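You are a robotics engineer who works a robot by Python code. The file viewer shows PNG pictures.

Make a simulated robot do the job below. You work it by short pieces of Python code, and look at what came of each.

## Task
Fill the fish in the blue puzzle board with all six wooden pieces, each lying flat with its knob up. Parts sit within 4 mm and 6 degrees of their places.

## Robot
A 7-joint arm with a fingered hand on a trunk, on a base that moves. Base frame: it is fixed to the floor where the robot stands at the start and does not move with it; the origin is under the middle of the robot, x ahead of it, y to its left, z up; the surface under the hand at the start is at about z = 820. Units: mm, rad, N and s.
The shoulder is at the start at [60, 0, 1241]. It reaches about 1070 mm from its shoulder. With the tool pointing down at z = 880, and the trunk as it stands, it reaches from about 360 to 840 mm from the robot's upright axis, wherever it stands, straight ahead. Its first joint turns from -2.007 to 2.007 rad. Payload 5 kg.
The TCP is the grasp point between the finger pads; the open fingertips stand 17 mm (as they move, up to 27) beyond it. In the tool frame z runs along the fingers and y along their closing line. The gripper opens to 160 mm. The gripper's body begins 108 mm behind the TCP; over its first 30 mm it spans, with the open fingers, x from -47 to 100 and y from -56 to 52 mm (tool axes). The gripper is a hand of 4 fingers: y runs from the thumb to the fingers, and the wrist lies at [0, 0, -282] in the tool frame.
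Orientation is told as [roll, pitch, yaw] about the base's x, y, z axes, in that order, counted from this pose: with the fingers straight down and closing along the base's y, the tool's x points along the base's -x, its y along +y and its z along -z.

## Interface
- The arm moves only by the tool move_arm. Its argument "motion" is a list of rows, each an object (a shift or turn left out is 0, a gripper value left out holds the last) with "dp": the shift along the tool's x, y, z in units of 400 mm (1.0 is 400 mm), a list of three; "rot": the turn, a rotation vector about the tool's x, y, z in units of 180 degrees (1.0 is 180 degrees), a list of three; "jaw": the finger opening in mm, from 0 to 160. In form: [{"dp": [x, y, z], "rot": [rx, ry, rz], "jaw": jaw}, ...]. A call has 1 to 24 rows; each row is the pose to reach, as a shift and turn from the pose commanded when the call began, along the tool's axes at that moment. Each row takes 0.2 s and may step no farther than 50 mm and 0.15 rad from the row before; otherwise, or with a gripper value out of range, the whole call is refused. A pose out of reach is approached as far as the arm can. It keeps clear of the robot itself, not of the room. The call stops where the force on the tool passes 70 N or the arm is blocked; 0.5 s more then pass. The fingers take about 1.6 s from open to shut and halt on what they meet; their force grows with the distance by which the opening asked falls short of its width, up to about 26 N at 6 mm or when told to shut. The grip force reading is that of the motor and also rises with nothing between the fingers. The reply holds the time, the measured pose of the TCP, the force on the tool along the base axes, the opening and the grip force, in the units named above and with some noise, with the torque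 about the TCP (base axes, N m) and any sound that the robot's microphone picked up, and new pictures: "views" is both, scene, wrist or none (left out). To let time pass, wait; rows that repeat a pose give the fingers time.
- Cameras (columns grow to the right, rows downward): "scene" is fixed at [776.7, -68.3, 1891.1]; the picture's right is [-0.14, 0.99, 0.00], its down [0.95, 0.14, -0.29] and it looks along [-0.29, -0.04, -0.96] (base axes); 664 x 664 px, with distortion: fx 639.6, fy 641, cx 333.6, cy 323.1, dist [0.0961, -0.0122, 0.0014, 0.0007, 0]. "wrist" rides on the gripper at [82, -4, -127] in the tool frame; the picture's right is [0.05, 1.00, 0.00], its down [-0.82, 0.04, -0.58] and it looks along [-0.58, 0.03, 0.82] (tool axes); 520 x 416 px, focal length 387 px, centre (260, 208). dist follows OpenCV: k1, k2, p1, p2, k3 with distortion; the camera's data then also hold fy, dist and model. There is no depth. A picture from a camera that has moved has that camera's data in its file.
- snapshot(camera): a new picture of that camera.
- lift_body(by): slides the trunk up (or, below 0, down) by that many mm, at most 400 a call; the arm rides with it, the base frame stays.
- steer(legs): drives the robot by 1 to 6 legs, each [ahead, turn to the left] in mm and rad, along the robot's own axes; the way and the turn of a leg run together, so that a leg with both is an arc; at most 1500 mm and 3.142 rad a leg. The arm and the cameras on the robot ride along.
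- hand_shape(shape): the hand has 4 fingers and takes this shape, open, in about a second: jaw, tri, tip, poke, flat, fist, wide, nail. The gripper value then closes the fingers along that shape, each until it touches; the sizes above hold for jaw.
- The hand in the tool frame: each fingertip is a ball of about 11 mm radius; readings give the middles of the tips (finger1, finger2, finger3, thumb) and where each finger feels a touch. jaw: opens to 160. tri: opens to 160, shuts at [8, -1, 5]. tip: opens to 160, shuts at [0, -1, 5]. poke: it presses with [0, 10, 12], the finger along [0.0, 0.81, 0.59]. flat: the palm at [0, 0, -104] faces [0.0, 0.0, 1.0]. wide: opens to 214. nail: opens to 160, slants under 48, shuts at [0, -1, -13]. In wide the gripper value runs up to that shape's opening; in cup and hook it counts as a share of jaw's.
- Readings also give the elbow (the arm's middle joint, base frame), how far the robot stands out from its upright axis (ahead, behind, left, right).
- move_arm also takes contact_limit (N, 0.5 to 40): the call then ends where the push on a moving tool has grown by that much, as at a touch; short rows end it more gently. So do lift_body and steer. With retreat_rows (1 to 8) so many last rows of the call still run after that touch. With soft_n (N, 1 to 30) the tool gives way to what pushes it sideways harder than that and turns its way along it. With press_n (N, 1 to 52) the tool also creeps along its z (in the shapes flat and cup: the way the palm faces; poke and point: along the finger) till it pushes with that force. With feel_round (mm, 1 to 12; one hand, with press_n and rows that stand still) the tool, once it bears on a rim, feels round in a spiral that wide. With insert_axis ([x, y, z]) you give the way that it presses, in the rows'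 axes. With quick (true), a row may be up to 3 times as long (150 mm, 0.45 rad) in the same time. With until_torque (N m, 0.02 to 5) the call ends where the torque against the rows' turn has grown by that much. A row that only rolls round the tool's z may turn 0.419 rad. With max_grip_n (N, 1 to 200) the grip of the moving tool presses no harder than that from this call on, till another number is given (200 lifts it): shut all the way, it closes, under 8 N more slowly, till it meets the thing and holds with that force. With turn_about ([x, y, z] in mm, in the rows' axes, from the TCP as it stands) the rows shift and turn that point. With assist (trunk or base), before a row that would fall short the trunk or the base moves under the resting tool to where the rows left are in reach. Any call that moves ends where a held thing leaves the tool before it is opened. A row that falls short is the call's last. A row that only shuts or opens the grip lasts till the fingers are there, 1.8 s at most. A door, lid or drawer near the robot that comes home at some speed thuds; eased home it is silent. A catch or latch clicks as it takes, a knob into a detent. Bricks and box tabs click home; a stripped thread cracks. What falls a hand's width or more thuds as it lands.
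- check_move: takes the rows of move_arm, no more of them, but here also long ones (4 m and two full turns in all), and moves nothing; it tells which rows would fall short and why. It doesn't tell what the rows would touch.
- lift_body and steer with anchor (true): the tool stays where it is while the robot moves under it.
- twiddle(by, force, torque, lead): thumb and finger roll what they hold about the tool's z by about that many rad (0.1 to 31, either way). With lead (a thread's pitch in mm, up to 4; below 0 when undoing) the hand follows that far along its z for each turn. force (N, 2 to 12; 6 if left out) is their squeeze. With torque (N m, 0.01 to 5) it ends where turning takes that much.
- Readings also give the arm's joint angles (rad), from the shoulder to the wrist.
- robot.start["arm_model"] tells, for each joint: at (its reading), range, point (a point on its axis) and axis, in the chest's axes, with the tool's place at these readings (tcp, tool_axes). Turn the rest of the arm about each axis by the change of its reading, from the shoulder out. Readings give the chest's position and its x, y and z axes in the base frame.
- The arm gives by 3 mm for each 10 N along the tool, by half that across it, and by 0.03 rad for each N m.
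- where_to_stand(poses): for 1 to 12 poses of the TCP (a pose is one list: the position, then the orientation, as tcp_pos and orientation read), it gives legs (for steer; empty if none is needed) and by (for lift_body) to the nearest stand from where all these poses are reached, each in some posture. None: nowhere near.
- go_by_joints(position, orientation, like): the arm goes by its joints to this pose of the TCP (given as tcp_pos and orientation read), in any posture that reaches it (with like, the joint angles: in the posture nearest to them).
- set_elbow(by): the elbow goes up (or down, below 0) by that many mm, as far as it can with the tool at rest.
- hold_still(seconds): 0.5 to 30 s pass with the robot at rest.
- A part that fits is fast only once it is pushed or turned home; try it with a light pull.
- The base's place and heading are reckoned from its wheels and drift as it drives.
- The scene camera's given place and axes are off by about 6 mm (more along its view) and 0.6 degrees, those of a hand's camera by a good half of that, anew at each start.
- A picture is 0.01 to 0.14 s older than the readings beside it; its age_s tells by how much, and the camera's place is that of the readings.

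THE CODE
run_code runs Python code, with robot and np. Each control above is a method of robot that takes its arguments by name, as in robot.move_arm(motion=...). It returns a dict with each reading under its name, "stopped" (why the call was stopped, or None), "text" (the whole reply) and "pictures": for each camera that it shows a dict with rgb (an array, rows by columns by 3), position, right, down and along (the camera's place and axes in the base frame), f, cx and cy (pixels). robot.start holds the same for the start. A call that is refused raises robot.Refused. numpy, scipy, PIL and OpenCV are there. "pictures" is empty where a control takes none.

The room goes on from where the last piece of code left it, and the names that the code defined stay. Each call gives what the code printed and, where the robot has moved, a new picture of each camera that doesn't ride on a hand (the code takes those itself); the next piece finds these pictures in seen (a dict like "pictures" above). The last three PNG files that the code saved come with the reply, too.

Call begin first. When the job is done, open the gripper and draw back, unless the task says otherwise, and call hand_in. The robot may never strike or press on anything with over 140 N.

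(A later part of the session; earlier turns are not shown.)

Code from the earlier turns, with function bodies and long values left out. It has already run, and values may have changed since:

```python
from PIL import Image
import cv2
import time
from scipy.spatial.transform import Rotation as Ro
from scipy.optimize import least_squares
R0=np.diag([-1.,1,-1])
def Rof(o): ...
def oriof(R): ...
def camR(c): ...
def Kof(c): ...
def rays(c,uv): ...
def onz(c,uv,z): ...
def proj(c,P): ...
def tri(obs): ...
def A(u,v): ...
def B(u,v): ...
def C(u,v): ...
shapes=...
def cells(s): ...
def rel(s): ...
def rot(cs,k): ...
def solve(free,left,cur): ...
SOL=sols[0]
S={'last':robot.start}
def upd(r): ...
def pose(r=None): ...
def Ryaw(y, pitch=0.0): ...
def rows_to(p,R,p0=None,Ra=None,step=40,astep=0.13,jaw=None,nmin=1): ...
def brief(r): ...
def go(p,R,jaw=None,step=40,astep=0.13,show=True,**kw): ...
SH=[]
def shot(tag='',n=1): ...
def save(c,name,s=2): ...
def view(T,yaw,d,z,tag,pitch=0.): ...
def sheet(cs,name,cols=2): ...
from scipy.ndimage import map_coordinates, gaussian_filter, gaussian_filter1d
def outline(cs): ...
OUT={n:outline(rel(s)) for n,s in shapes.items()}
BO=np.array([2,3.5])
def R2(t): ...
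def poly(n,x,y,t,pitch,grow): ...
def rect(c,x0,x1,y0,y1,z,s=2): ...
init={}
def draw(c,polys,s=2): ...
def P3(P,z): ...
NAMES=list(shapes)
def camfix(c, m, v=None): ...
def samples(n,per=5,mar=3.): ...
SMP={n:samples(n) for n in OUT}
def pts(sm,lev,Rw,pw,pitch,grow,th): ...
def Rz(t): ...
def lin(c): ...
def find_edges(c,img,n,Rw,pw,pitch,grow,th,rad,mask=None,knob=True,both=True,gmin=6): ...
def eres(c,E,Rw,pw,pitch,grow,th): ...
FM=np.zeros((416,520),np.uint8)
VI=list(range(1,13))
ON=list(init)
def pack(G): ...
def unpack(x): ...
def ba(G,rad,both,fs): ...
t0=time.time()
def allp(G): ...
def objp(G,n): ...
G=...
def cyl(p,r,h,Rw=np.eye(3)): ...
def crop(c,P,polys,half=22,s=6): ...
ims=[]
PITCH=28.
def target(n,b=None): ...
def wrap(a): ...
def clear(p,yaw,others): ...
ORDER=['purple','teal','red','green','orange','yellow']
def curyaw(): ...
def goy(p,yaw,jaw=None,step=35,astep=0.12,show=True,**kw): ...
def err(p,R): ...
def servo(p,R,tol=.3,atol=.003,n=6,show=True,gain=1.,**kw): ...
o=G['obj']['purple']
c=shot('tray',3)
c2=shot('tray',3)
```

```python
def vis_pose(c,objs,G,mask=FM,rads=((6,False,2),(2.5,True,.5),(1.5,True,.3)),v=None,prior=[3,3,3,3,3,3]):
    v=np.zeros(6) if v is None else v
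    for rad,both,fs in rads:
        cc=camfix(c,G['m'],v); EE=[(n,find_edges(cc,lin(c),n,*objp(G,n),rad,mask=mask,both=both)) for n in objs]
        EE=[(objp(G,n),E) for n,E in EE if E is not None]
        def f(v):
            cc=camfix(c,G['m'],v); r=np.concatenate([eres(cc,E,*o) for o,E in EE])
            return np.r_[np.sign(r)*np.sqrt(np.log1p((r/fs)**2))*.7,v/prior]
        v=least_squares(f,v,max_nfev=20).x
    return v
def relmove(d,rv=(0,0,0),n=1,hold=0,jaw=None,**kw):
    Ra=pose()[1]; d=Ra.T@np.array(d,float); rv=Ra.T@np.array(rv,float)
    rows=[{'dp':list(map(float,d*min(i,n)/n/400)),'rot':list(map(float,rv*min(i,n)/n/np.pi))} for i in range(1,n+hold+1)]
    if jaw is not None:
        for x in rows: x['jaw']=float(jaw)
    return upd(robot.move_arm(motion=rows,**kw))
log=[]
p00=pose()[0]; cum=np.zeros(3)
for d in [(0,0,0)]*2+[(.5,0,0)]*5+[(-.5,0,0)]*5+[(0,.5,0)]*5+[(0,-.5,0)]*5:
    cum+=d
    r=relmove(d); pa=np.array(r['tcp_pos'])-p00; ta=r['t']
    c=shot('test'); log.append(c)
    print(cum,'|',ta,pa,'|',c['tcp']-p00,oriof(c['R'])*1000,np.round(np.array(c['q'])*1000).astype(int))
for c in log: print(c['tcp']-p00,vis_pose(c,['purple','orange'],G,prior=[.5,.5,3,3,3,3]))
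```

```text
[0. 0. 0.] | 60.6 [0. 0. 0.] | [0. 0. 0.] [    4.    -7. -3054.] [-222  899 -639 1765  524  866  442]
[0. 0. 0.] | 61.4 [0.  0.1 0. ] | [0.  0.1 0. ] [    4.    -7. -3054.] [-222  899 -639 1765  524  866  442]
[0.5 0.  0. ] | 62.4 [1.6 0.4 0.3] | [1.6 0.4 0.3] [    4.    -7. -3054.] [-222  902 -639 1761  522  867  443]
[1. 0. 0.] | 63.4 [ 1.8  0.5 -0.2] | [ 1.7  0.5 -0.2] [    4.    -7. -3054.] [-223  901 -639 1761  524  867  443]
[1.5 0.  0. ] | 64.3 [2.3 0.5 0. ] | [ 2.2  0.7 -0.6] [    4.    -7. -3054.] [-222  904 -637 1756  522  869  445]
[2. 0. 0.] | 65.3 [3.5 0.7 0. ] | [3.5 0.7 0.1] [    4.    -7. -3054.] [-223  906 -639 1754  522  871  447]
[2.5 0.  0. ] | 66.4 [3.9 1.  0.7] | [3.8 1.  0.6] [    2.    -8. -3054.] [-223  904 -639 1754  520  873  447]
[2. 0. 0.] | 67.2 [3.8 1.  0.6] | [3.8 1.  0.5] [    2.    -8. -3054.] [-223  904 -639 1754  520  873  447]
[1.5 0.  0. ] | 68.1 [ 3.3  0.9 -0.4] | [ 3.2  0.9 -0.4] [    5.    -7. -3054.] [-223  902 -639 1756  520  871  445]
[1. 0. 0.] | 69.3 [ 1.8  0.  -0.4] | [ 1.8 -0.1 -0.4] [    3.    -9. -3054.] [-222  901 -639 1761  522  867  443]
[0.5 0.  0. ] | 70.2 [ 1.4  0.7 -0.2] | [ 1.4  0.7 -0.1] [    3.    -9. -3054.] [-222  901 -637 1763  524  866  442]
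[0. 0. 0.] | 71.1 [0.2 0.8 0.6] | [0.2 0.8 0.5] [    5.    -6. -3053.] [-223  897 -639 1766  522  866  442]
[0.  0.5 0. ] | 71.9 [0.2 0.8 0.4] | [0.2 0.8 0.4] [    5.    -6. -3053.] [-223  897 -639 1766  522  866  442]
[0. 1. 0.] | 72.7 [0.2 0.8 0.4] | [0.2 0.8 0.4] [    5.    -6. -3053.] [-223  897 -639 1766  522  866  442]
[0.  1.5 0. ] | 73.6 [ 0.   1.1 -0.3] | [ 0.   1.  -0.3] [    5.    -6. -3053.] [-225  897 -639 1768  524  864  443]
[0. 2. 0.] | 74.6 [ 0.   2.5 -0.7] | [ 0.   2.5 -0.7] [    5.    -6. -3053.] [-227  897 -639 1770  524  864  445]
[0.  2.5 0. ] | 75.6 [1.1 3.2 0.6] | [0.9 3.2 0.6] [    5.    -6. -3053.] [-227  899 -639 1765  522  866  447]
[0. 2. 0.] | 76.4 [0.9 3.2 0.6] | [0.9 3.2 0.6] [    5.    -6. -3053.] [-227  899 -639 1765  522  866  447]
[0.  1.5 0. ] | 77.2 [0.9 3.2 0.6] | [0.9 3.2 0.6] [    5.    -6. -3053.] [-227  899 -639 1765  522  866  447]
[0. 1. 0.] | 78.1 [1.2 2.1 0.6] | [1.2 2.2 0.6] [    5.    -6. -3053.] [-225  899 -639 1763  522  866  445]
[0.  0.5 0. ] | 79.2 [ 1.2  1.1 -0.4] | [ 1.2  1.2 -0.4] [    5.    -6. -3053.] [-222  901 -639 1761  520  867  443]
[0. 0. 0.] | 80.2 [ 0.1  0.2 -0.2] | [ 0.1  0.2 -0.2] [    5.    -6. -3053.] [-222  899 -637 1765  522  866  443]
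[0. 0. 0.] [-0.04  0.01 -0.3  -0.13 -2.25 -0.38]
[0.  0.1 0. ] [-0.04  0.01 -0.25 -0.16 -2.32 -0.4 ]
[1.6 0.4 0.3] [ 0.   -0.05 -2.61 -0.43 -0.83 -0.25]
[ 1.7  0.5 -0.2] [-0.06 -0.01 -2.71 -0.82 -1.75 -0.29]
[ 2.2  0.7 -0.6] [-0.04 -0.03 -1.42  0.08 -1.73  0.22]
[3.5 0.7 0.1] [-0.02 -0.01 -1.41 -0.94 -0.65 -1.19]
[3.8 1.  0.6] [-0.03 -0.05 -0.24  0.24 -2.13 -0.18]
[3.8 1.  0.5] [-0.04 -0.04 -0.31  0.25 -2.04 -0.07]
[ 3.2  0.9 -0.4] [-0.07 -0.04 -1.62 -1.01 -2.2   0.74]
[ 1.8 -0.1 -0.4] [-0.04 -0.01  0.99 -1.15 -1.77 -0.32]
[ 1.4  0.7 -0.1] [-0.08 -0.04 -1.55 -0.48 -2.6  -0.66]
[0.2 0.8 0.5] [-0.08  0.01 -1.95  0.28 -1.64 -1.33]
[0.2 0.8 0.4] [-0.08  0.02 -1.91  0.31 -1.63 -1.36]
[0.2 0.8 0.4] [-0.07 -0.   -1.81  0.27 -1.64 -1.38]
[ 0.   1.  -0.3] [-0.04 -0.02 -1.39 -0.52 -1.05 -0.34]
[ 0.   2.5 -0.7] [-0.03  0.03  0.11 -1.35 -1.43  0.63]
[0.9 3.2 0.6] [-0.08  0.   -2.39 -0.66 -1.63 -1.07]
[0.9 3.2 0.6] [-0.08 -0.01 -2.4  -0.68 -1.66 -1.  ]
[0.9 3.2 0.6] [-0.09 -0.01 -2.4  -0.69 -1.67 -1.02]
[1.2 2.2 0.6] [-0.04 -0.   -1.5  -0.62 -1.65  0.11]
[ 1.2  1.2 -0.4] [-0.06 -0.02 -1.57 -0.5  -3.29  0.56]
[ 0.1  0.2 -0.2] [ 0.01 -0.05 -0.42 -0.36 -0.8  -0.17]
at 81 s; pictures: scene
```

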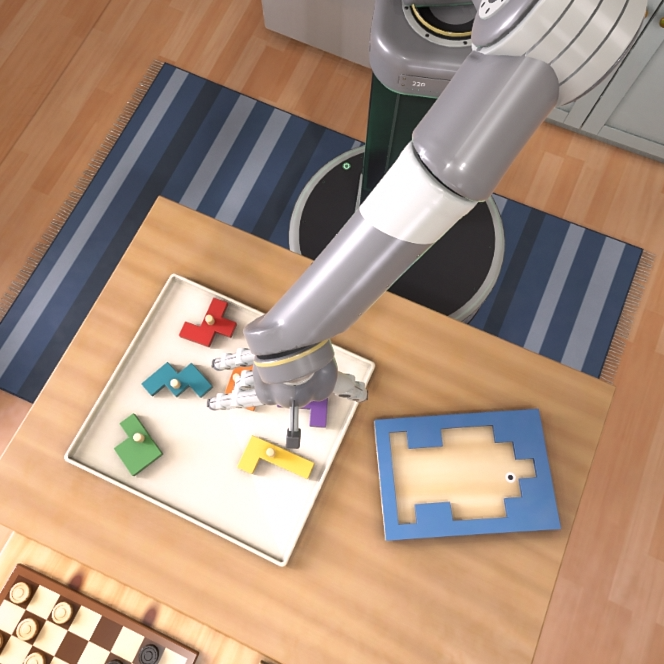

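```python
o=G['obj']['purple']
print(len(SH),[s['tag'] for s in SH[:16]])
new=[]
for p,y in [((o[0],o[1],1040),-3.06),((650,-330,930),-3.06),((600,-250,915),-1.6),((560,-300,915),0.08),((560,-300,1040),0.08),((o[0],o[1],960),0.08),((o[0],o[1],905),0.08)]:
    goy(p,y); shot('tray',3); new.append(len(SH)-1)
VI=list(range(1,15))+[17,25,30]+new
for i in VI:
    if SH[i]['tag']=='test': SH[i]['tag']='tray'
    if i not in G['v']: G['v'][i]=vis_pose(SH[i],NAMES,G); print(i,G['v'][i])
G['bd'][1]=0
from scipy.sparse import lil_matrix
def ba2(G,rad,both,fs,fixpitch=None):
    EE={}
    for i in VI:
        c=camfix(SH[i],G['m'],G['v'][i]); EE[i]=[]
        for n in (NAMES if SH[i]['tag']=='tray' else ['board']):
            E=find_edges(c,lin(SH[i]),n,*objp(G,n),rad,mask=FM,both=both)
            if E is not None: EE[i].append((n,E))
    def fv(g,i):
        c=camfix(SH[i],g['m'],g['v'][i]); return np.concatenate([eres(c,E,*objp(g,n)) for n,E in EE[i]])
    x=pack(G); N=len(x)
    W=np.zeros(N); W[:7]=1/np.array([8,8,8,4,4,4,3.]); W[12]=1; W[36:]=np.tile(1/np.array([1.2,1.2,1.2,.5,.5,.5]),len(VI)); x0=np.zeros(N)
    if fixpitch: W[8]=1000; x0[8]=fixpitch
    for it in range(5):
        H=np.diag(W**2); b=W**2*(x-x0); g=unpack(x); rs=[]
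        gs={}
        for j in range(36):
            xx=x.copy(); xx[j]+=1e-4; gs[j]=unpack(xx)
        for k,i in enumerate(VI):
            r=fv(g,i); idx=list(range(36))+list(range(36+6*k,42+6*k)); J=[]
            for j in idx:
                if j<36: gj=gs[j]
                else: xx=x.copy(); xx[j]+=1e-4; gj=unpack(xx)
                J.append((fv(gj,i)-r)/1e-4)
            J=np.array(J).T; w=0.5/(fs**2+r**2)
            H[np.ix_(idx,idx)]+=J.T@(J*w[:,None]); b[idx]+=J.T@(w*r); rs.append(r)
        x=x-np.linalg.solve(H,b)
    r=np.concatenate(rs); print(len(r),'med',np.median(abs(r)),'sd',np.sqrt(np.diag(np.linalg.inv(H)))[:15])
    return unpack(x)
for rad,both,fs in [(2,True,.4),(1.5,True,.3)]:
    G=ba2(G,rad,both,fs); print(G['m'],G['pc'],G['bd'])
for n in ON: print(n,np.round(G['obj'][n],4).tolist())
print(np.array(list(G['v'].values())))
```

```text
37 ['start', 'tray', 'tray', 'tray', 'tray', 'tray', 'tray', 'board', 'board', 'board', 'board', 'board', 'board', 'tray', 'tray', 'test']
t 82.0 p [593.0, -145.9, 1043.1] o [-0.002, 0.002, -3.063] F [-0.2, -0.6, 0.1] gap 159.9 gf 0.1 stop None
t 84.3 p [650.4, -330.3, 925.8] o [-0.007, 0.001, -3.062] F [0.4, 0.4, 0.7] gap 159.9 gf 0.1 stop None
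t 87.9 p [600.1, -246.9, 916.2] o [0.004, -0.008, -1.604] F [-0.7, 0.9, 0.7] gap 159.9 gf 0.1 stop None
t 91.8 p [560.1, -303.1, 913.2] o [0.004, -0.001, 0.084] F [-0.1, -0.8, -0.1] gap 159.9 gf 0.1 stop None
t 93.5 p [560.5, -299.6, 1042.0] o [-0.001, 0.002, 0.081] F [0.6, 0.2, 0.4] gap 159.9 gf 0.0 stop None
t 95.6 p [591.9, -141.0, 959.5] o [-0.003, 0.005, 0.082] F [0.0, 0.0, 0.1] gap 159.9 gf 0.2 stop None
t 96.9 p [592.9, -144.0, 906.2] o [0.004, -0.004, 0.082] F [0.4, -0.2, -0.3] gap 159.9 gf 0.1 stop None
13 [-2.46  1.41 -0.73 -0.76 -2.39 -0.31]
14 [-0.68 -0.71 -0.08 -0.23 -2.28 -0.46]
17 [ 0.92 -2.61 -2.95 -0.59 -0.91 -0.14]
25 [-1.5  -1.1  -1.16 -0.58 -2.48 -0.74]
30 [-0.56  0.48  0.28 -1.34 -1.38  0.57]
37 [-1.48  0.27 -0.76 -1.17 -2.3  -1.33]
38 [-1.6  -1.05  1.98  1.18 -0.46  0.58]
39 [-1.68 -1.68 -0.89 -0.4   0.48  0.02]
40 [-0.49  0.8  -0.2  -1.99 -0.4   0.13]
41 [-1.74 -0.57 -0.41 -1.19  0.21  0.76]
42 [-1.68 -0.76  0.65 -1.48  0.2  -0.14]
43 [-0.42 -1.15  0.17 -1.66 -0.66  0.89]
5956 med 0.16118231928850607 sd [0.43 0.98 1.33 0.24 2.29 3.21 1.02 3.95 0.04 0.01 0.05 3.96 1.   0.03 0.07]
[ 2.23 -2.71  7.11  1.64 -0.81 -1.91 -1.96] [838.27  28.03  -0.82  11.18] [840.48   0.     0.62   7.11]
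5992 med 0.153161157159331 sd [0.38 0.96 1.31 0.24 2.28 3.21 0.86 3.95 0.04 0.01 0.04 3.96 1.   0.03 0.05]
[ 2.18 -2.75  7.17  1.65 -0.78 -1.91 -2.33] [838.33  28.04  -0.82  11.18] [840.56   0.     0.62   7.12]
red [483.7708, -319.9409, -0.2037]
teal [599.7586, -352.9372, -2.2469]
orange [576.2156, -254.8334, -0.1536]
purple [594.4932, -142.9826, 0.0738]
green [693.1604, -390.6039, 0.8164]
yellow [686.5379, -178.726, -0.2634]
board [670.0196, 129.074, 0.2197]
[[ 1.26 -0.54 -0.53  0.04  0.28 -0.05]
 [ 0.15 -0.19 -1.57  1.11  0.46  0.51]
 [-1.58  0.21  1.12 -0.24  0.94  0.93]
 [-0.63 -0.76  1.02 -0.23 -0.08 -0.49]
 [ 0.08 -0.96  1.48  0.9   0.29  0.32]
 [-0.35  0.26 -0.09  0.09  0.42 -0.38]
 [ 0.89 -0.12  0.08 -0.29  0.51  0.33]
 [ 0.88  0.36 -0.95 -0.22 -0.13 -0.12]
 [ 1.09  0.3   0.13  0.04 -0.17 -0.95]
 [-0.51  0.04  0.56 -0.33 -0.82  0.32]
 [ 0.15 -0.98 -0.65  0.98 -0.07  0.26]
 [-0.62 -1.14  0.45 -0.18  0.68  0.15]
 [-1.39  0.73 -0.41 -0.17 -0.79 -0.03]
 [-0.16 -0.52  0.23  0.4  -0.58 -0.62]
 [ 0.99 -1.3  -2.06  0.06  0.82 -0.5 ]
 [-0.48 -0.59 -0.78  0.09 -0.8  -0.85]
 [-0.11  0.54  0.43 -0.69  0.33  0.4 ]
 [-0.63  0.11 -0.53 -0.49 -0.71 -0.52]
 [-0.64 -0.58  1.53  0.74 -0.3   0.26]
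 [-0.64 -1.21 -0.76 -0.52  0.4  -0.01]
 [-0.8   0.62 -0.11 -1.36 -0.55 -0.28]
 [-1.02 -0.29  0.15 -0.51 -0.14  1.02]
 [-0.33 -0.47  0.95  0.52  0.25 -0.35]
 [-0.65 -0.27  0.14  0.25 -0.25  0.64]]
at 97 s; pictures: scene
```

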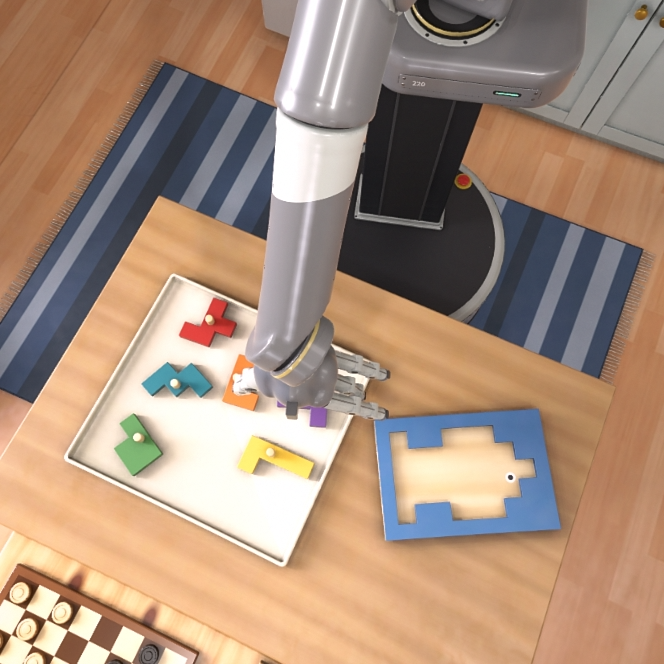

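```python
o=G['obj']['purple']
def balls(c,r=11):
    out=[]
    for t in c['tips']:
        p=c['tcp']+c['R']@np.array(t); d=p-c['position']; d/=np.linalg.norm(d)
        a=np.cross(d,[1,0,0.1]); a/=np.linalg.norm(a); b=np.cross(d,a); an=np.linspace(0,2*np.pi,32)
        out.append(p+r*(np.outer(np.cos(an),a)+np.outer(np.sin(an),b)))
    return out
goy([o[0],o[1],885],0.074,jaw=34)
c=shot('grasp',2); cc=camfix(c,G['m']); print(c['tips'])
Image.fromarray(draw(cc,allp(G)+balls(cc)+cyl(objp(G,'purple')[1],6,20),2)).save('a.png')
r=relmove([0,0,-20],n=4); brief(r)
r=relmove([0,0,-16],n=16,contact_limit=2); print(r['text'])
c=shot('touch',2); brief(S['last']); print(S['last']['text']); cc=camfix(c,G['m'])
Image.fromarray(draw(cc,allp(G)+balls(cc)+cyl(objp(G,'purple')[1],6,20),2)).save('b.png')
```

```text
t 98.1 p [594.9, -142.2, 883.9] o [0.002, -0.003, 0.071] F [0.0, 0.0, -0.4] gap 132.3 gf 0.1 stop None
[[30.1, 124.5, -15.2], [-0.1, 52.8, 5.4], [-30.1, 123.9, -14.8], [0.0, -66.0, 4.3]]
t 100.4 p [595.3, -144.2, 863.0] o [0.002, -0.002, 0.075] F [0.7, -0.2, 0.1] gap 35.3 gf 0.2 stop None
t: 103.1
tcp_pos: [596.7, -144.6, 859.5]
orientation: [0.002, -0.002, 0.075]
ft_force: [-0.4, -0.7, -1.2]
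ft_torque: [0.0, 0.07, -0.02]
finger_gap: 35.3
grip_force: 0.1
shape: tip
fingertips: [[30.1, 125.0, -15.0], [0.9, 27.0, 5.4], [-29.0, 121.5, -12.9], [0.6, -30.2, 3.8]]
joint angles: [0.361, 0.887, 0.124, 1.737, -0.344, 0.613, -1.922]
elbow: [364.1, -110.2, 1455.3]
joints allow a turn about the tool's z of: [6.283, -1.571]
trunk travel left (down, up): [-851.0, 139.0]
robot x, y, heading: [0.2, 0.8, 0.0]
stands out: [652.0, 302.0, 345.0, 345.0]
chest position: [-0.3, 0.1, 1247.6]
chest axes: [[1.0, 0.0, -0.0003], [0.0, 1.0, 0.0001], [0.0003, -0.0001, 1.0]]
stopped in row 11: the force on the tool changed by as much as was asked; the commanded pose now lies on the row's line, as far along as the tool got
t 103.6 p [596.4, -144.6, 859.7] o [0.002, -0.002, 0.075] F [0.4, 0.0, 0.0] gap 35.3 gf 0.1 stop None
t: 103.6
tcp_pos: [596.4, -144.6, 859.7]
orientation: [0.002, -0.002, 0.075]
ft_force: [0.4, 0.0, 0.0]
mean force: [0.29, -0.01, 0.3]
ft_torque: [0.01, 0.0, 0.01]
finger_gap: 35.3
grip_force: 0.1
shape: tip
fingertips: [[30.1, 125.0, -15.0], [0.9, 27.0, 5.4], [-29.0, 121.5, -12.9], [0.6, -30.2, 3.8]]
joint angles: [0.361, 0.887, 0.124, 1.737, -0.344, 0.613, -1.922]
elbow: [363.2, -107.5, 1454.5]
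trunk travel left (down, up): [-851.0, 139.0]
robot x, y, heading: [0.2, 0.8, 0.0]
stands out: [651.0, 302.0, 345.0, 345.0]
chest position: [-0.5, 0.2, 1247.6]
chest axes: [[1.0, 0.0, 0.0], [0.0, 1.0, 0.0], [0.0, 0.0, 1.0]]
at 104 s; pictures: scene, a.png, b.png
```

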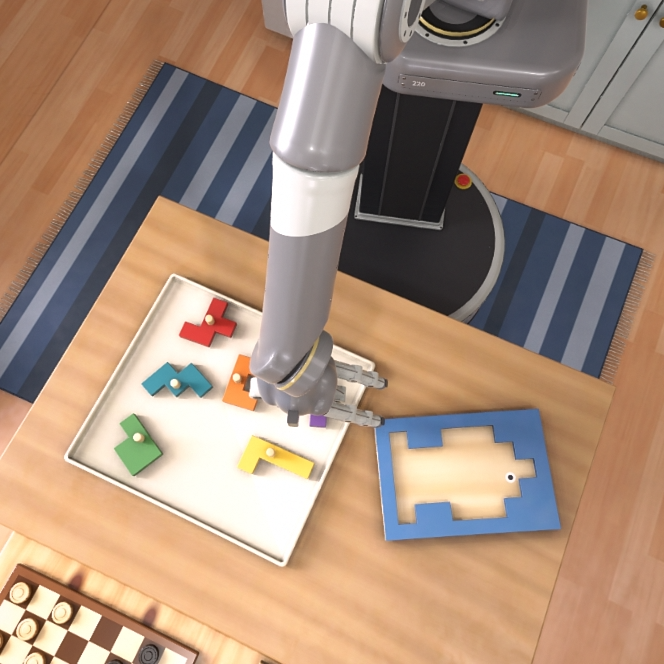

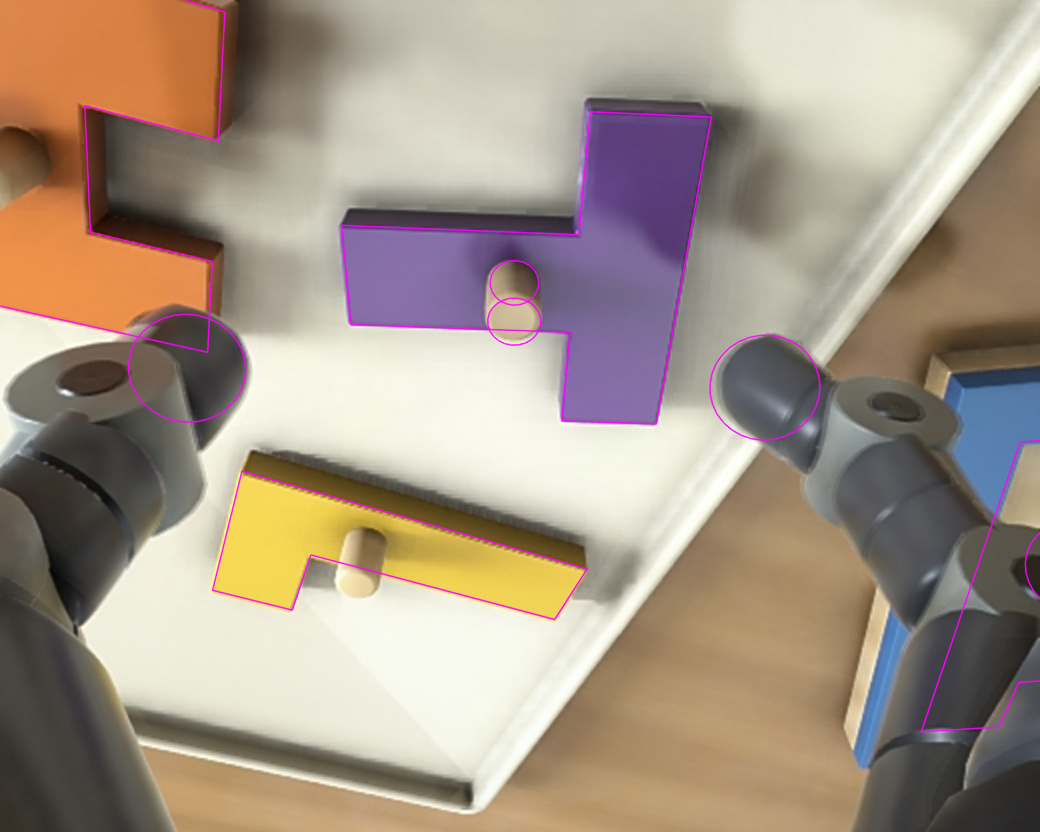

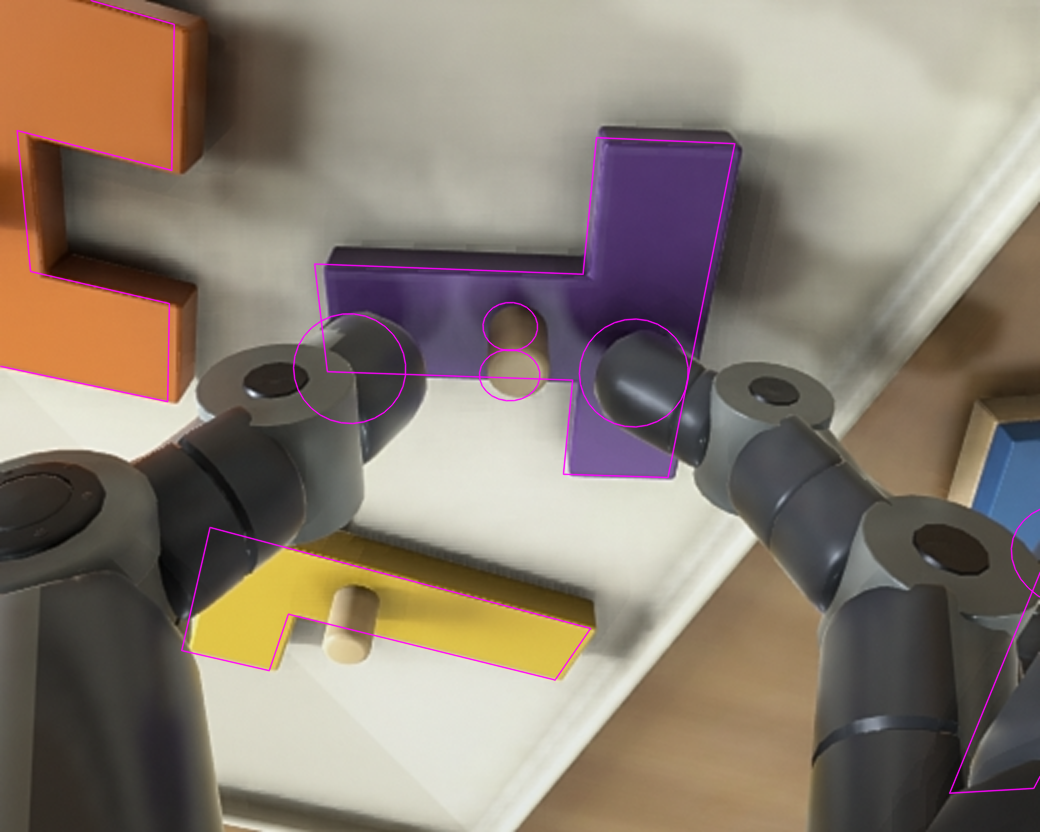

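```python
def fit_obj(c,n,G,o0,v=None,mask=None,free=(1,1,1,0,0,1),rads=((6,False,2),(2.5,True,.5),(1.5,True,.3)),prior=None,cc=None):
    # o0=(Rw,pw); returns Rw,pw,stats in the base frame as seen from the (corrected) camera
    Rw,pw=o0; _,_,pi,gr,th=objp(G,n); cc=cc or camfix(c,G['m'],v); free=np.array(free,bool)
    prior=np.array(prior if prior is not None else [10,10,10,50,50,100.])
    x=np.zeros(6)
    def mk(x): return Ro.from_rotvec(x[3:]/1000).as_matrix()@Rw,pw+x[:3]
    for rad,both,fs in rads:
        E=find_edges(cc,lin(c),n,*mk(x),pi,gr,th,rad,mask=mask,both=both)
        if E is None: return None
        def f(y,raw=False):
            xx=np.zeros(6); xx[free]=y; r=eres(cc,E,*mk(xx),pi,gr,th)
            return r if raw else np.r_[np.sign(r)*np.sqrt(np.log1p((r/fs)**2))*.7,y/prior[free]]
        x[free]=least_squares(f,x[free],max_nfev=30).x
    r=f(x[free],True)
    return (*mk(x),(len(r),round(float(np.median(abs(r))),2),int((abs(r)<.5).sum())))
v=vis_pose(SH[-1],['orange','yellow'],G,mask=None,prior=[1.5,1.5,1.5,2,2,2]); print(v)
Rw,pw,st=fit_obj(SH[-1],'purple',G,objp(G,'purple')[:2],v=v,free=(1,1,1,1,1,1)); print(pw,Ro.from_matrix(Rw).as_rotvec()*1000,st,objp(G,'purple')[1])
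relmove([0,0,4],n=1)
for i in range(14):
    r=relmove([0,0,-1]); r=upd(robot.hold_still(seconds=.6)); 
    print(r['tcp_pos'],r.get('mean force'),r['fingertips'][1],r['fingertips'][3],{k:v for k,v in r.items() if 'touch' in k or 'feel' in k})
    if r['mean force'][2]>2.5: break
print(r['text'])
c=shot('touch',2)
r=relmove([0,0,5],n=1); brief(r)
```

```text
[-0.51 -0.53 -0.44 -0.95 -1.93  0.53]
[ 593.77 -143.87  840.53] [28.95 47.56 84.67] (51, 0.22, 41) [ 594.49 -142.98  838.33]
[595.1, -144.2, 863.9] [0.3, -0.1, 0.05] [0.9, 27.0, 5.4] [0.6, -30.2, 3.8] {}
[595.7, -144.7, 862.7] [-0.09, 0.04, 0.15] [0.9, 27.0, 5.4] [0.6, -30.2, 3.8] {}
[595.7, -144.2, 862.3] [0.1, -0.34, -0.38] [0.9, 27.0, 5.4] [0.6, -30.2, 3.8] {}
[594.4, -143.3, 860.7] [0.11, 0.09, -0.09] [0.9, 27.0, 5.4] [0.6, -30.2, 3.8] {}
[594.9, -143.8, 860.4] [0.02, -0.18, 0.14] [0.9, 27.0, 5.4] [0.6, -30.2, 3.8] {}
[596.0, -143.7, 858.7] [-0.19, 0.05, 0.06] [0.9, 27.0, 5.4] [0.6, -30.2, 3.8] {}
[596.0, -145.2, 856.8] [0.15, 0.23, -0.02] [0.9, 27.0, 5.4] [0.6, -30.2, 3.8] {}
[595.9, -143.8, 854.7] [0.19, 0.19, 0.11] [0.9, 27.0, 5.4] [0.6, -30.2, 3.8] {}
[595.2, -143.9, 854.4] [0.59, 0.2, 2.11] [0.9, 27.0, 5.4] [0.6, -30.2, 3.8] {'touch': [None, None, None, [2.9, -32.5, 18.8]]}
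[596.6, -144.2, 854.8] [0.29, 0.31, 5.03] [0.9, 27.0, 5.4] [0.2, -28.9, 4.3] {'touch': [None, None, None, [1.8, -33.6, 19.0]]}
t: 114.8
tcp_pos: [596.6, -144.2, 854.8]
orientation: [-0.002, -0.003, 0.071]
ft_force: [-0.6, -0.3, 6.0]
mean force: [0.29, 0.31, 5.03]
ft_torque: [-0.14, 0.0, -0.04]
finger_gap: 33.4
grip_force: 0.0
shape: tip
fingertips: [[30.1, 125.0, -15.0], [0.9, 27.0, 5.4], [-29.0, 121.5, -12.9], [0.2, -28.9, 4.3]]
touch: [-, -, -, [1.8, -33.6, 19.0]]
joint angles: [0.356, 0.895, 0.119, 1.735, -0.347, 0.602, -1.911]
elbow: [368.4, -109.8, 1450.3]
trunk travel left (down, up): [-851.0, 139.0]
robot x, y, heading: [0.2, 0.8, 0.0]
stands out: [650.0, 302.0, 345.0, 345.0]
chest position: [-0.9, 0.3, 1247.7]
chest axes: [[1.0, 0.0, 0.0002], [0.0, 1.0, -0.0001], [-0.0002, 0.0001, 1.0]]
t 116.0 p [595.5, -144.6, 858.3] o [0.002, -0.002, 0.073] F [-0.3, -0.1, -0.8] gap 34.3 gf 0.0 stop None
at 116 s; pictures: scene
```

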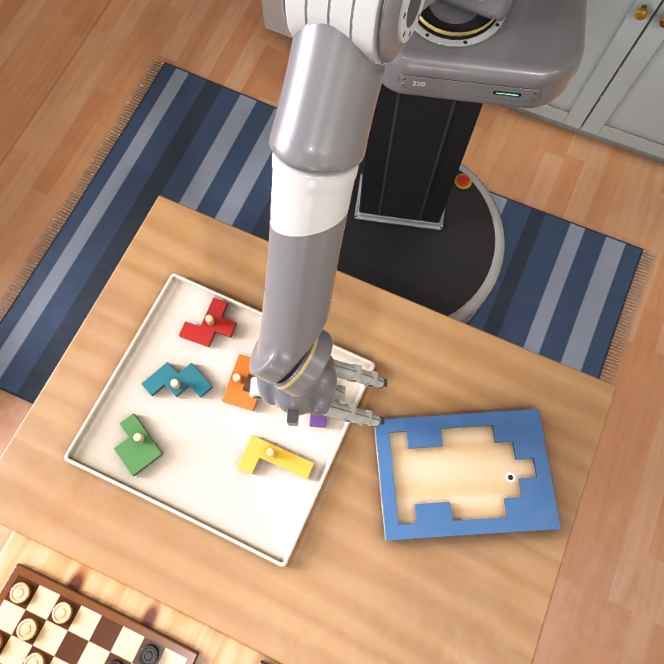

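```python
MP=np.mean([c['R'].T@(c['position']-c['tcp']) for c in SH],0); MR=np.mean([camR(c)@c['R'] for c in SH],0)
print(MP,MR)
dz=2.3
G['m']=G['m'].copy(); G['m'][3:6]+=MR@np.array([0,0,dz]); G['pc']=G['pc'].copy(); G['bd']=G['bd'].copy(); G['pc'][0]-=dz; G['bd'][0]-=dz
print(G['m'],G['pc'],G['bd'])
def fmask(c):
    # dark, grey finger parts joined to the picture's lower corners
    hsv=cv2.cvtColor(cv2.GaussianBlur(c['rgb'],(0,0),1),cv2.COLOR_RGB2HSV).astype(int)
    rgb=cv2.GaussianBlur(c['rgb'],(0,0),1).astype(int); ch=rgb.max(2)-rgb.min(2)
    m=((ch<28)&(hsv[...,2]<135)).astype(np.uint8); m[:148]=0
    m=cv2.morphologyEx(m,cv2.MORPH_OPEN,np.ones((7,7),np.uint8))
    return m
FM34=np.zeros((416,520),np.uint8)
cv2.fillPoly(FM34,[np.array([[0,220],[60,222],[92,205],[95,178],[150,160],[175,150],[205,155],[222,185],[205,225],[185,262],[150,280],[105,315],[115,416],[0,416]]),
                   np.array([[290,185],[305,162],[340,160],[365,175],[410,180],[425,210],[450,240],[500,245],[520,260],[520,416],[400,416],[405,310],[370,265],[340,240],[298,215]])],1)
def knob_tool(c,n,mask,free=(1,1,1,0,0,1),o0=None,prior=None):
    Rw,pw,st=fit_obj(c,n,G,o0 or objp(G,n)[:2],mask=mask,free=free,prior=prior)
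    return c['R'].T@(pw-c['tcp']),Rw,pw,st
def yawof(Rw): return np.arctan2(Rw[1,0],Rw[0,0])
def centre(n,want,mask,tries=6,tol=(.5,.9,.6)):
    for i in range(tries):
        c=shot('grasp'); k,Rw,pw,st=knob_tool(c,n,mask,prior=[10,10,1,50,50,100.])
        e=k-want; print('  knob in tool',k,'tcp',c['tcp'],'pw',pw,'%.4f'%yawof(Rw),st)
        if (abs(e)<tol).all(): break
        if i<tries-1: relmove(c['R']@e*.7)
    return c,Rw,pw
c,Rw,pw=centre('purple',np.array([0,0.5,20.3]),FM34)
cc=camfix(c,G['m'])
Image.fromarray(draw(cc,[P3(poly('purple',0,0,0,28.04,-.82),0)@Rw.T+pw]+balls(cc)+cyl(pw,6,20),2)).save('a.png')
r=upd(robot.move_arm(motion=[{'jaw':20}])); brief(r)
r=upd(robot.move_arm(motion=[{'jaw':0}],max_grip_n=7)); print(r['text'])
c=shot('closed',2); print(S['last']['text']); cc=camfix(c,G['m'])
Image.fromarray(draw(cc,[P3(poly('purple',0,0,0,28.04,-.82),0)@Rw.T+pw]+balls(cc)+cyl(pw,6,20),2)).save('b.png')
```

```text
[  81.82   -4.22 -127.16] [[ 0.05  1.    0.  ]
 [-0.82  0.04 -0.58]
 [-0.58  0.03  0.82]]
[ 2.18 -2.75  7.17  1.65 -2.11 -0.04 -2.33] [836.03  28.04  -0.82  11.18] [838.26   0.     0.62   7.12]
  knob in tool [ 1.25  2.11 22.35] tcp [ 595.9 -144.8  858.5] pw [ 594.54 -142.73  836.15] 0.0748 (53, 0.26, 31)
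  knob in tool [-0.78  0.61 22.14] tcp [ 593.9 -143.7  859.1] pw [ 594.65 -142.99  836.97] 0.0741 (51, 0.2, 30)
  knob in tool [-0.25  2.33 21.01] tcp [ 594.5 -145.3  857.6] pw [ 594.6  -142.91  836.6 ] 0.0732 (52, 0.22, 31)
  knob in tool [ 2.57  0.82 17.69] tcp [ 595.3 -142.9  854.3] pw [ 592.69 -142.24  836.61] 0.0726 (49, 0.19, 31)
  knob in tool [-0.67 -0.41 21.65] tcp [ 592.9 -143.5  857.5] pw [ 593.66 -143.81  835.85] 0.0750 (45, 0.3, 26)
  knob in tool [ 1.15 -0.91 20.63] tcp [ 594.7 -141.6  857. ] pw [ 593.68 -142.55  836.37] 0.0732 (50, 0.32, 27)
t 122.8 p [594.7, -141.6, 857.0] o [0.002, -0.003, 0.072] F [-0.9, -0.1, -0.2] gap 19.4 gf 0.0 stop None
t: 124.1
tcp_pos: [594.7, -141.6, 856.9]
orientation: [0.003, -0.002, 0.072]
ft_force: [-0.1, 1.2, 0.7]
mean force: [0.16, -0.27, 0.3]
ft_torque: [-0.01, 0.03, 0.0]
finger_gap: 9.9
grip_force: 7.1
shape: tip
fingertips: [[29.7, 113.7, -6.2], [-0.1, 15.1, 6.2], [-30.0, 112.7, -5.9], [0.4, -17.1, 3.7]]
touch: [-, [-1.0, 6.3, 6.7], -, [-1.0, -6.0, 4.2]]
joint angles: [0.36, 0.89, 0.126, 1.744, -0.346, 0.6, -1.911]
elbow: [366.1, -107.4, 1453.0]
joints allow a turn about the tool's z of: [6.283, -1.571]
trunk travel left (down, up): [-851.0, 139.0]
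robot x, y, heading: [0.2, 0.8, 0.0]
stands out: [649.0, 302.0, 345.0, 345.0]
chest position: [-0.5, 0.2, 1247.6]
chest axes: [[1.0, 0.0, -0.0001], [0.0, 1.0, 0.0], [0.0001, 0.0, 1.0]]
t: 124.6
tcp_pos: [594.7, -141.6, 856.9]
orientation: [0.003, -0.002, 0.072]
ft_force: [0.8, -0.6, -0.1]
mean force: [0.18, -0.16, -0.19]
ft_torque: [-0.01, 0.0, 0.06]
finger_gap: 9.8
grip_force: 6.6
shape: tip
fingertips: [[30.4, 102.3, 1.9], [-0.1, 15.1, 6.2], [-29.8, 101.3, 2.7], [0.4, -17.1, 3.7]]
touch: [-, [-0.7, 5.5, 5.3], -, [-1.1, -6.4, 3.6]]
joint angles: [0.36, 0.89, 0.126, 1.744, -0.346, 0.6, -1.911]
elbow: [366.1, -107.4, 1453.0]
trunk travel left (down, up): [-851.0, 139.0]
robot x, y, heading: [0.2, 0.8, 0.0]
stands out: [649.0, 302.0, 345.0, 345.0]
chest position: [-0.5, 0.2, 1247.6]
chest axes: [[1.0, 0.0, -0.0001], [0.0, 1.0, 0.0], [0.0001, 0.0, 1.0]]
at 125 s; pictures: scene, a.png, b.png
```

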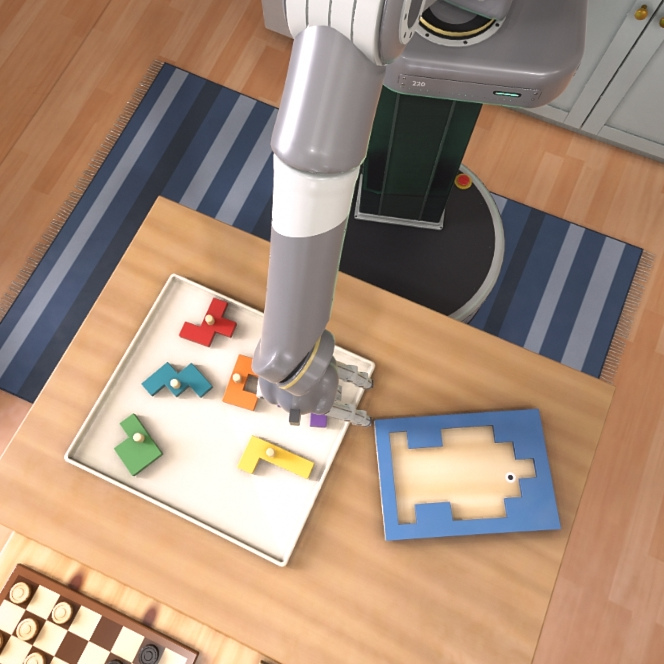

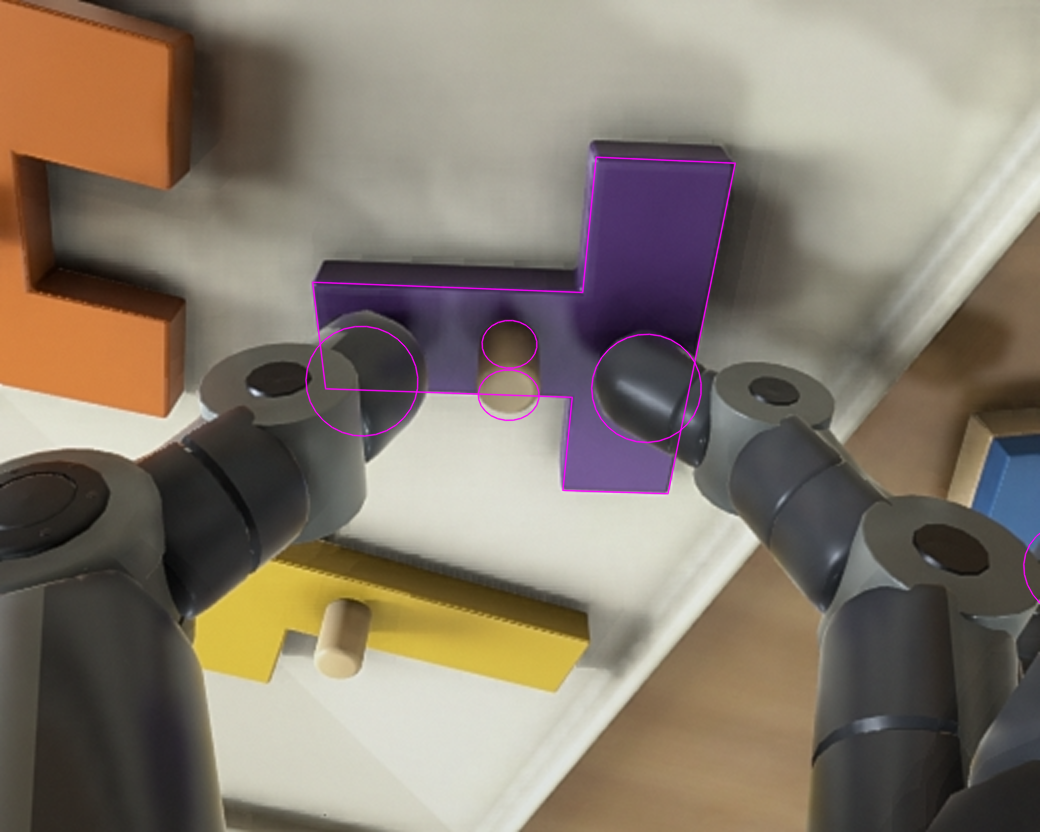

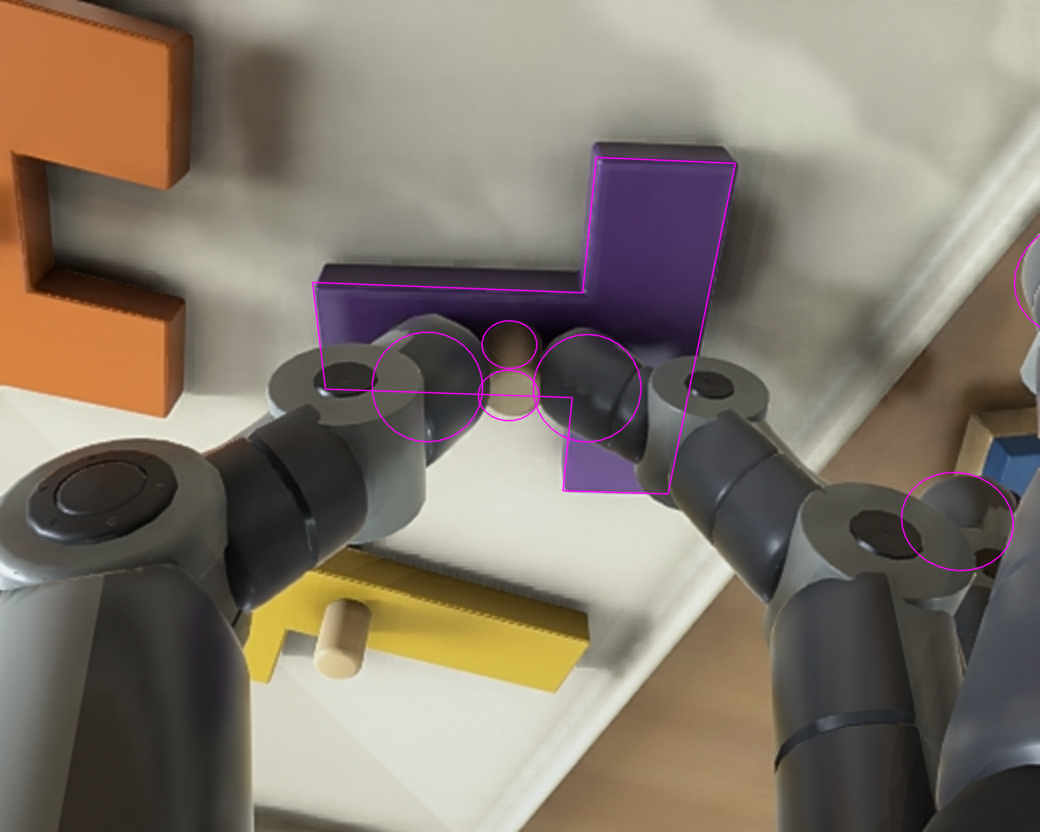

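```python
for i in range(4):
    r=upd(robot.hold_still(seconds=.5)); print(r['t'],r['fingertips'],r.get('touch'),r['grip_force'],r['finger_gap'],r['mean force'])
r=relmove([0,0,32],n=6); print(r['text'])
c=shot('held',2); print(S['last']['text']); save(c,'a.png')
```

```text
125.1 [[30.8, 94.7, 3.9], [-0.1, 15.1, 6.2], [-30.4, 93.6, 4.3], [0.4, -17.1, 3.7]] [None, [-1.6, 5.7, 6.2], None, [-1.1, -6.1, 3.4]] 7.2 9.8 [0.04, -0.04, -0.23]
125.6 [[30.8, 94.7, 3.9], [-0.1, 15.1, 6.2], [-30.4, 93.6, 4.3], [0.4, -17.1, 3.7]] [None, [-0.6, 6.1, 6.5], None, [-1.3, -5.7, 4.3]] 6.5 9.8 [0.22, -0.25, -0.22]
126.1 [[30.8, 94.7, 3.9], [-0.1, 15.1, 6.2], [-30.4, 93.6, 4.3], [0.4, -17.1, 3.7]] [None, [-0.1, 6.1, 5.8], None, [-1.3, -6.3, 3.7]] 6.7 9.8 [0.02, 0.06, -0.28]
126.6 [[30.8, 94.7, 3.9], [-0.1, 15.1, 6.2], [-30.4, 93.6, 4.3], [0.4, -17.1, 3.7]] [None, [-0.6, 5.5, 6.1], None, [-0.8, -6.0, 4.3]] 6.8 9.8 [-0.38, -0.33, 0.23]
t: 128.3
tcp_pos: [594.9, -141.4, 890.5]
orientation: [0.001, -0.002, 0.071]
ft_force: [-0.5, -0.5, 0.9]
ft_torque: [-0.03, 0.01, 0.0]
finger_gap: 9.8
grip_force: 7.2
shape: tip
fingertips: [[30.8, 94.7, 3.9], [-0.1, 15.1, 6.2], [-30.4, 93.6, 4.3], [0.4, -17.1, 3.7]]
touch: [-, [-0.2, 6.2, 6.4], -, [-0.4, -6.7, 3.8]]
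joint angles: [0.368, 0.824, 0.138, 1.761, -0.353, 0.656, -1.932]
elbow: [353.0, -107.4, 1476.7]
joints allow a turn about the tool's z of: [6.283, -1.396]
trunk travel left (down, up): [-851.0, 139.0]
robot x, y, heading: [0.2, 0.8, 0.0]
stands out: [650.0, 302.0, 345.0, 345.0]
chest position: [-0.3, 0.1, 1247.6]
chest axes: [[1.0, 0.0, -0.0002], [0.0, 1.0, 0.0001], [0.0002, -0.0001, 1.0]]
t: 128.8
tcp_pos: [594.9, -141.2, 890.6]
orientation: [0.002, -0.002, 0.074]
ft_force: [-0.6, 0.3, 0.1]
mean force: [-0.36, -0.15, -0.67]
ft_torque: [-0.05, 0.0, -0.02]
finger_gap: 9.8
grip_force: 6.9
shape: tip
fingertips: [[30.8, 94.7, 3.9], [-0.1, 15.1, 6.2], [-30.4, 93.6, 4.3], [0.4, -17.1, 3.7]]
touch: [-, [-1.3, 5.7, 6.0], -, [-1.3, -7.3, 3.7]]
joint angles: [0.368, 0.824, 0.138, 1.761, -0.353, 0.658, -1.932]
elbow: [350.9, -108.2, 1474.6]
trunk travel left (down, up): [-851.0, 139.0]
robot x, y, heading: [0.2, 0.8, 0.0]
stands out: [650.0, 302.0, 345.0, 345.0]
chest position: [-0.5, 0.2, 1247.6]
chest axes: [[1.0, 0.0, -0.0001], [0.0, 1.0, 0.0], [0.0001, 0.0, 1.0]]
at 129 s; pictures: scene, a.png
```

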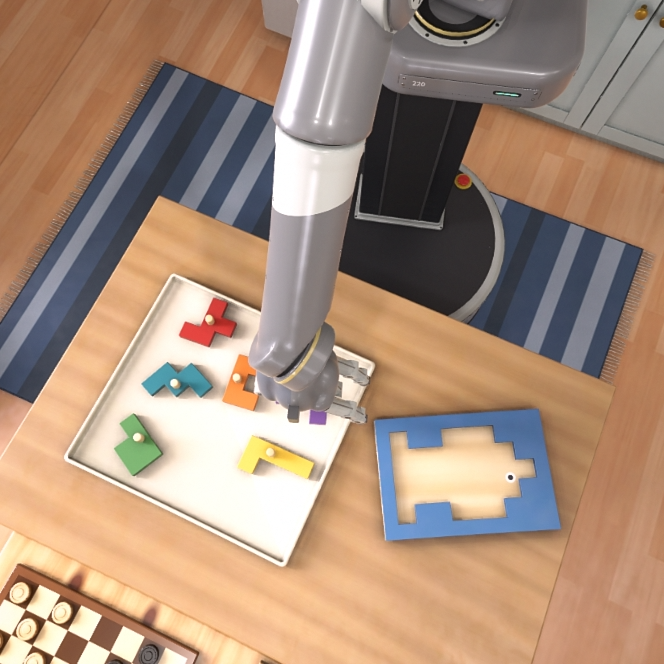

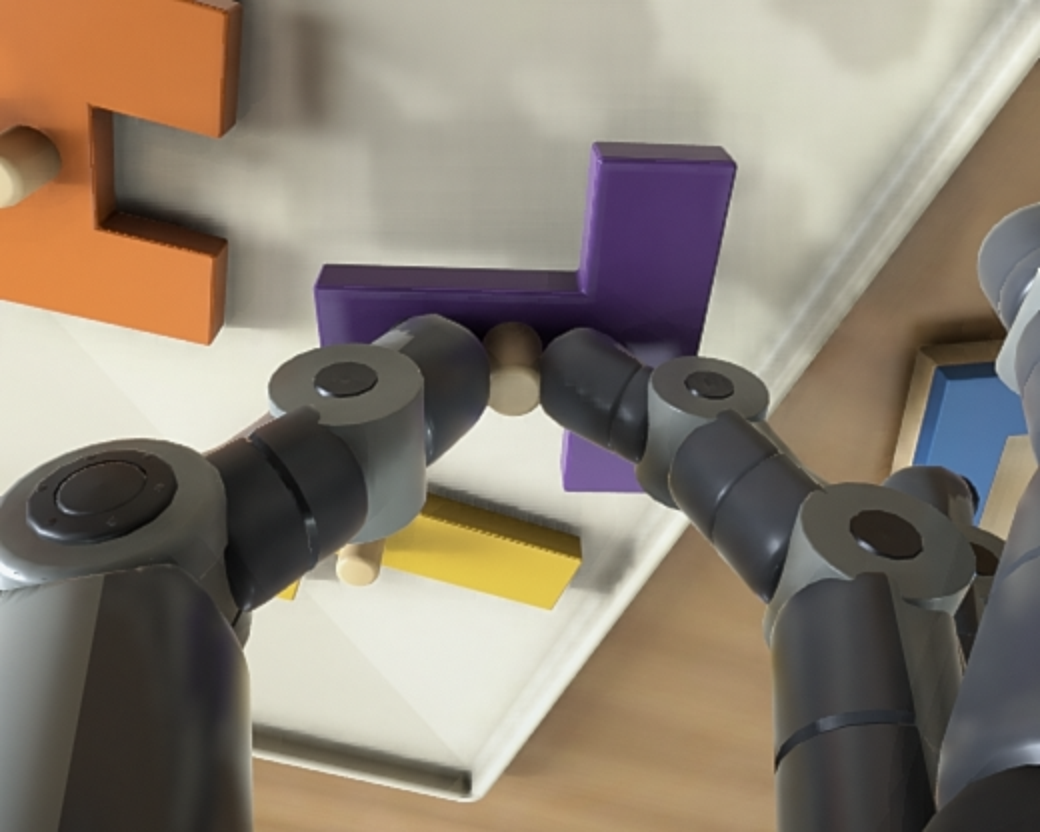

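```python
FMC=np.zeros((416,520),np.uint8)
cv2.fillPoly(FMC,[np.array([[0,228],[50,214],[100,216],[128,202],[130,182],[160,167],[185,166],[210,152],[232,155],[250,178],[250,208],[218,240],[215,268],[180,280],[130,318],[130,416],[0,416]]),
                  np.array([[266,178],[280,160],[300,159],[328,176],[360,173],[388,186],[392,222],[415,238],[440,236],[455,228],[485,232],[495,250],[505,200],[484,140],[488,105],[520,95],[520,416],[380,416],[378,305],[335,262],[314,245],[312,232],[268,208]])],1)
def inhand(c,n,prev):
    Rw=c['R']@prev[0]; pw=c['tcp']+c['R']@prev[1]
    Rw,pw,st=fit_obj(c,n,G,(Rw,pw),mask=FMC,free=(1,1,1,1,1,1),rads=((4,False,1.5),(2.5,True,.5),(1.5,True,.3)),prior=[3,3,1,30,30,50])
    return (c['R'].T@Rw,c['R'].T@(pw-c['tcp'])),st
def showhand(H):
    Rl=R0@H[0]; print('  in hand',H[1],'yaw %.4f'%yawof(Rl),'tilt',Rl[:2,2]*1000)
def opoly(n,Rw,pw):
    _,_,pi,gr,th=objp(G,n); return P3(poly(n,0,0,0,pi,gr),0)@Rw.T+pw
cg=SH[-3]; H=(cg['R'].T@Rw,cg['R'].T@(pw-cg['tcp'])); showhand(H)
H,st=inhand(SH[-2],'purple',H); showhand(H); print(st)
H,st=inhand(SH[-1],'purple',H); showhand(H); print(st)
t=target('purple'); yp=wrap(t[2]-yawof(R0@H[0])); print(t,yp)
goy([594.5,-141,930],0.074)
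goy([t[0],t[1],930],yp,step=25,astep=.1)
goy([t[0],t[1],895],yp,step=15)
c=shot('hover',2); H,st=inhand(c,'purple',H); showhand(H); print(st)
Rb,pb,st=fit_obj(c,'board',G,objp(G,'board')[:2],mask=FMC,prior=[10,10,1.5,50,50,50]); print(pb,yawof(Rb),st)
cc=camfix(c,G['m'])
Image.fromarray(draw(cc,[opoly('purple',c['R']@H[0],c['tcp']+c['R']@H[1]),opoly('board',Rb,pb)],2)).save('a.png')
```

```text
in hand [ 1.15 -0.91 20.63] yaw 0.0012 tilt [3. 2.]
  in hand [ 0.78 -0.84 19.94] yaw 0.0261 tilt [ 30.08 -35.69]
(41, 0.34, 25)
  in hand [-0.53 -1.37 21.53] yaw 0.0052 tilt [10.34 12.74]
(42, 0.17, 31)
[712.6   66.86   3.36] -2.92709827149738
t 129.6 p [594.0, -141.4, 925.4] o [0.002, -0.004, 0.074] F [-0.1, 0.0, -0.4] gap 9.8 gf 7.7 stop None
t 136.6 p [712.9, 65.5, 930.6] o [0.001, 0.008, -2.929] F [-0.1, 0.0, -0.3] gap 9.8 gf 6.6 stop None
t 137.6 p [711.3, 69.0, 895.4] o [0.001, 0.001, -2.926] F [-0.4, -0.4, 0.0] gap 9.8 gf 6.6 stop None
  in hand [-1.15  0.08 22.1 ] yaw -0.0014 tilt [-9.75 37.76]
(53, 0.14, 44)
[671.11 128.78 836.61] 0.22137131675780722 (70, 0.15, 61)
at 138 s; pictures: scene, a.png
```

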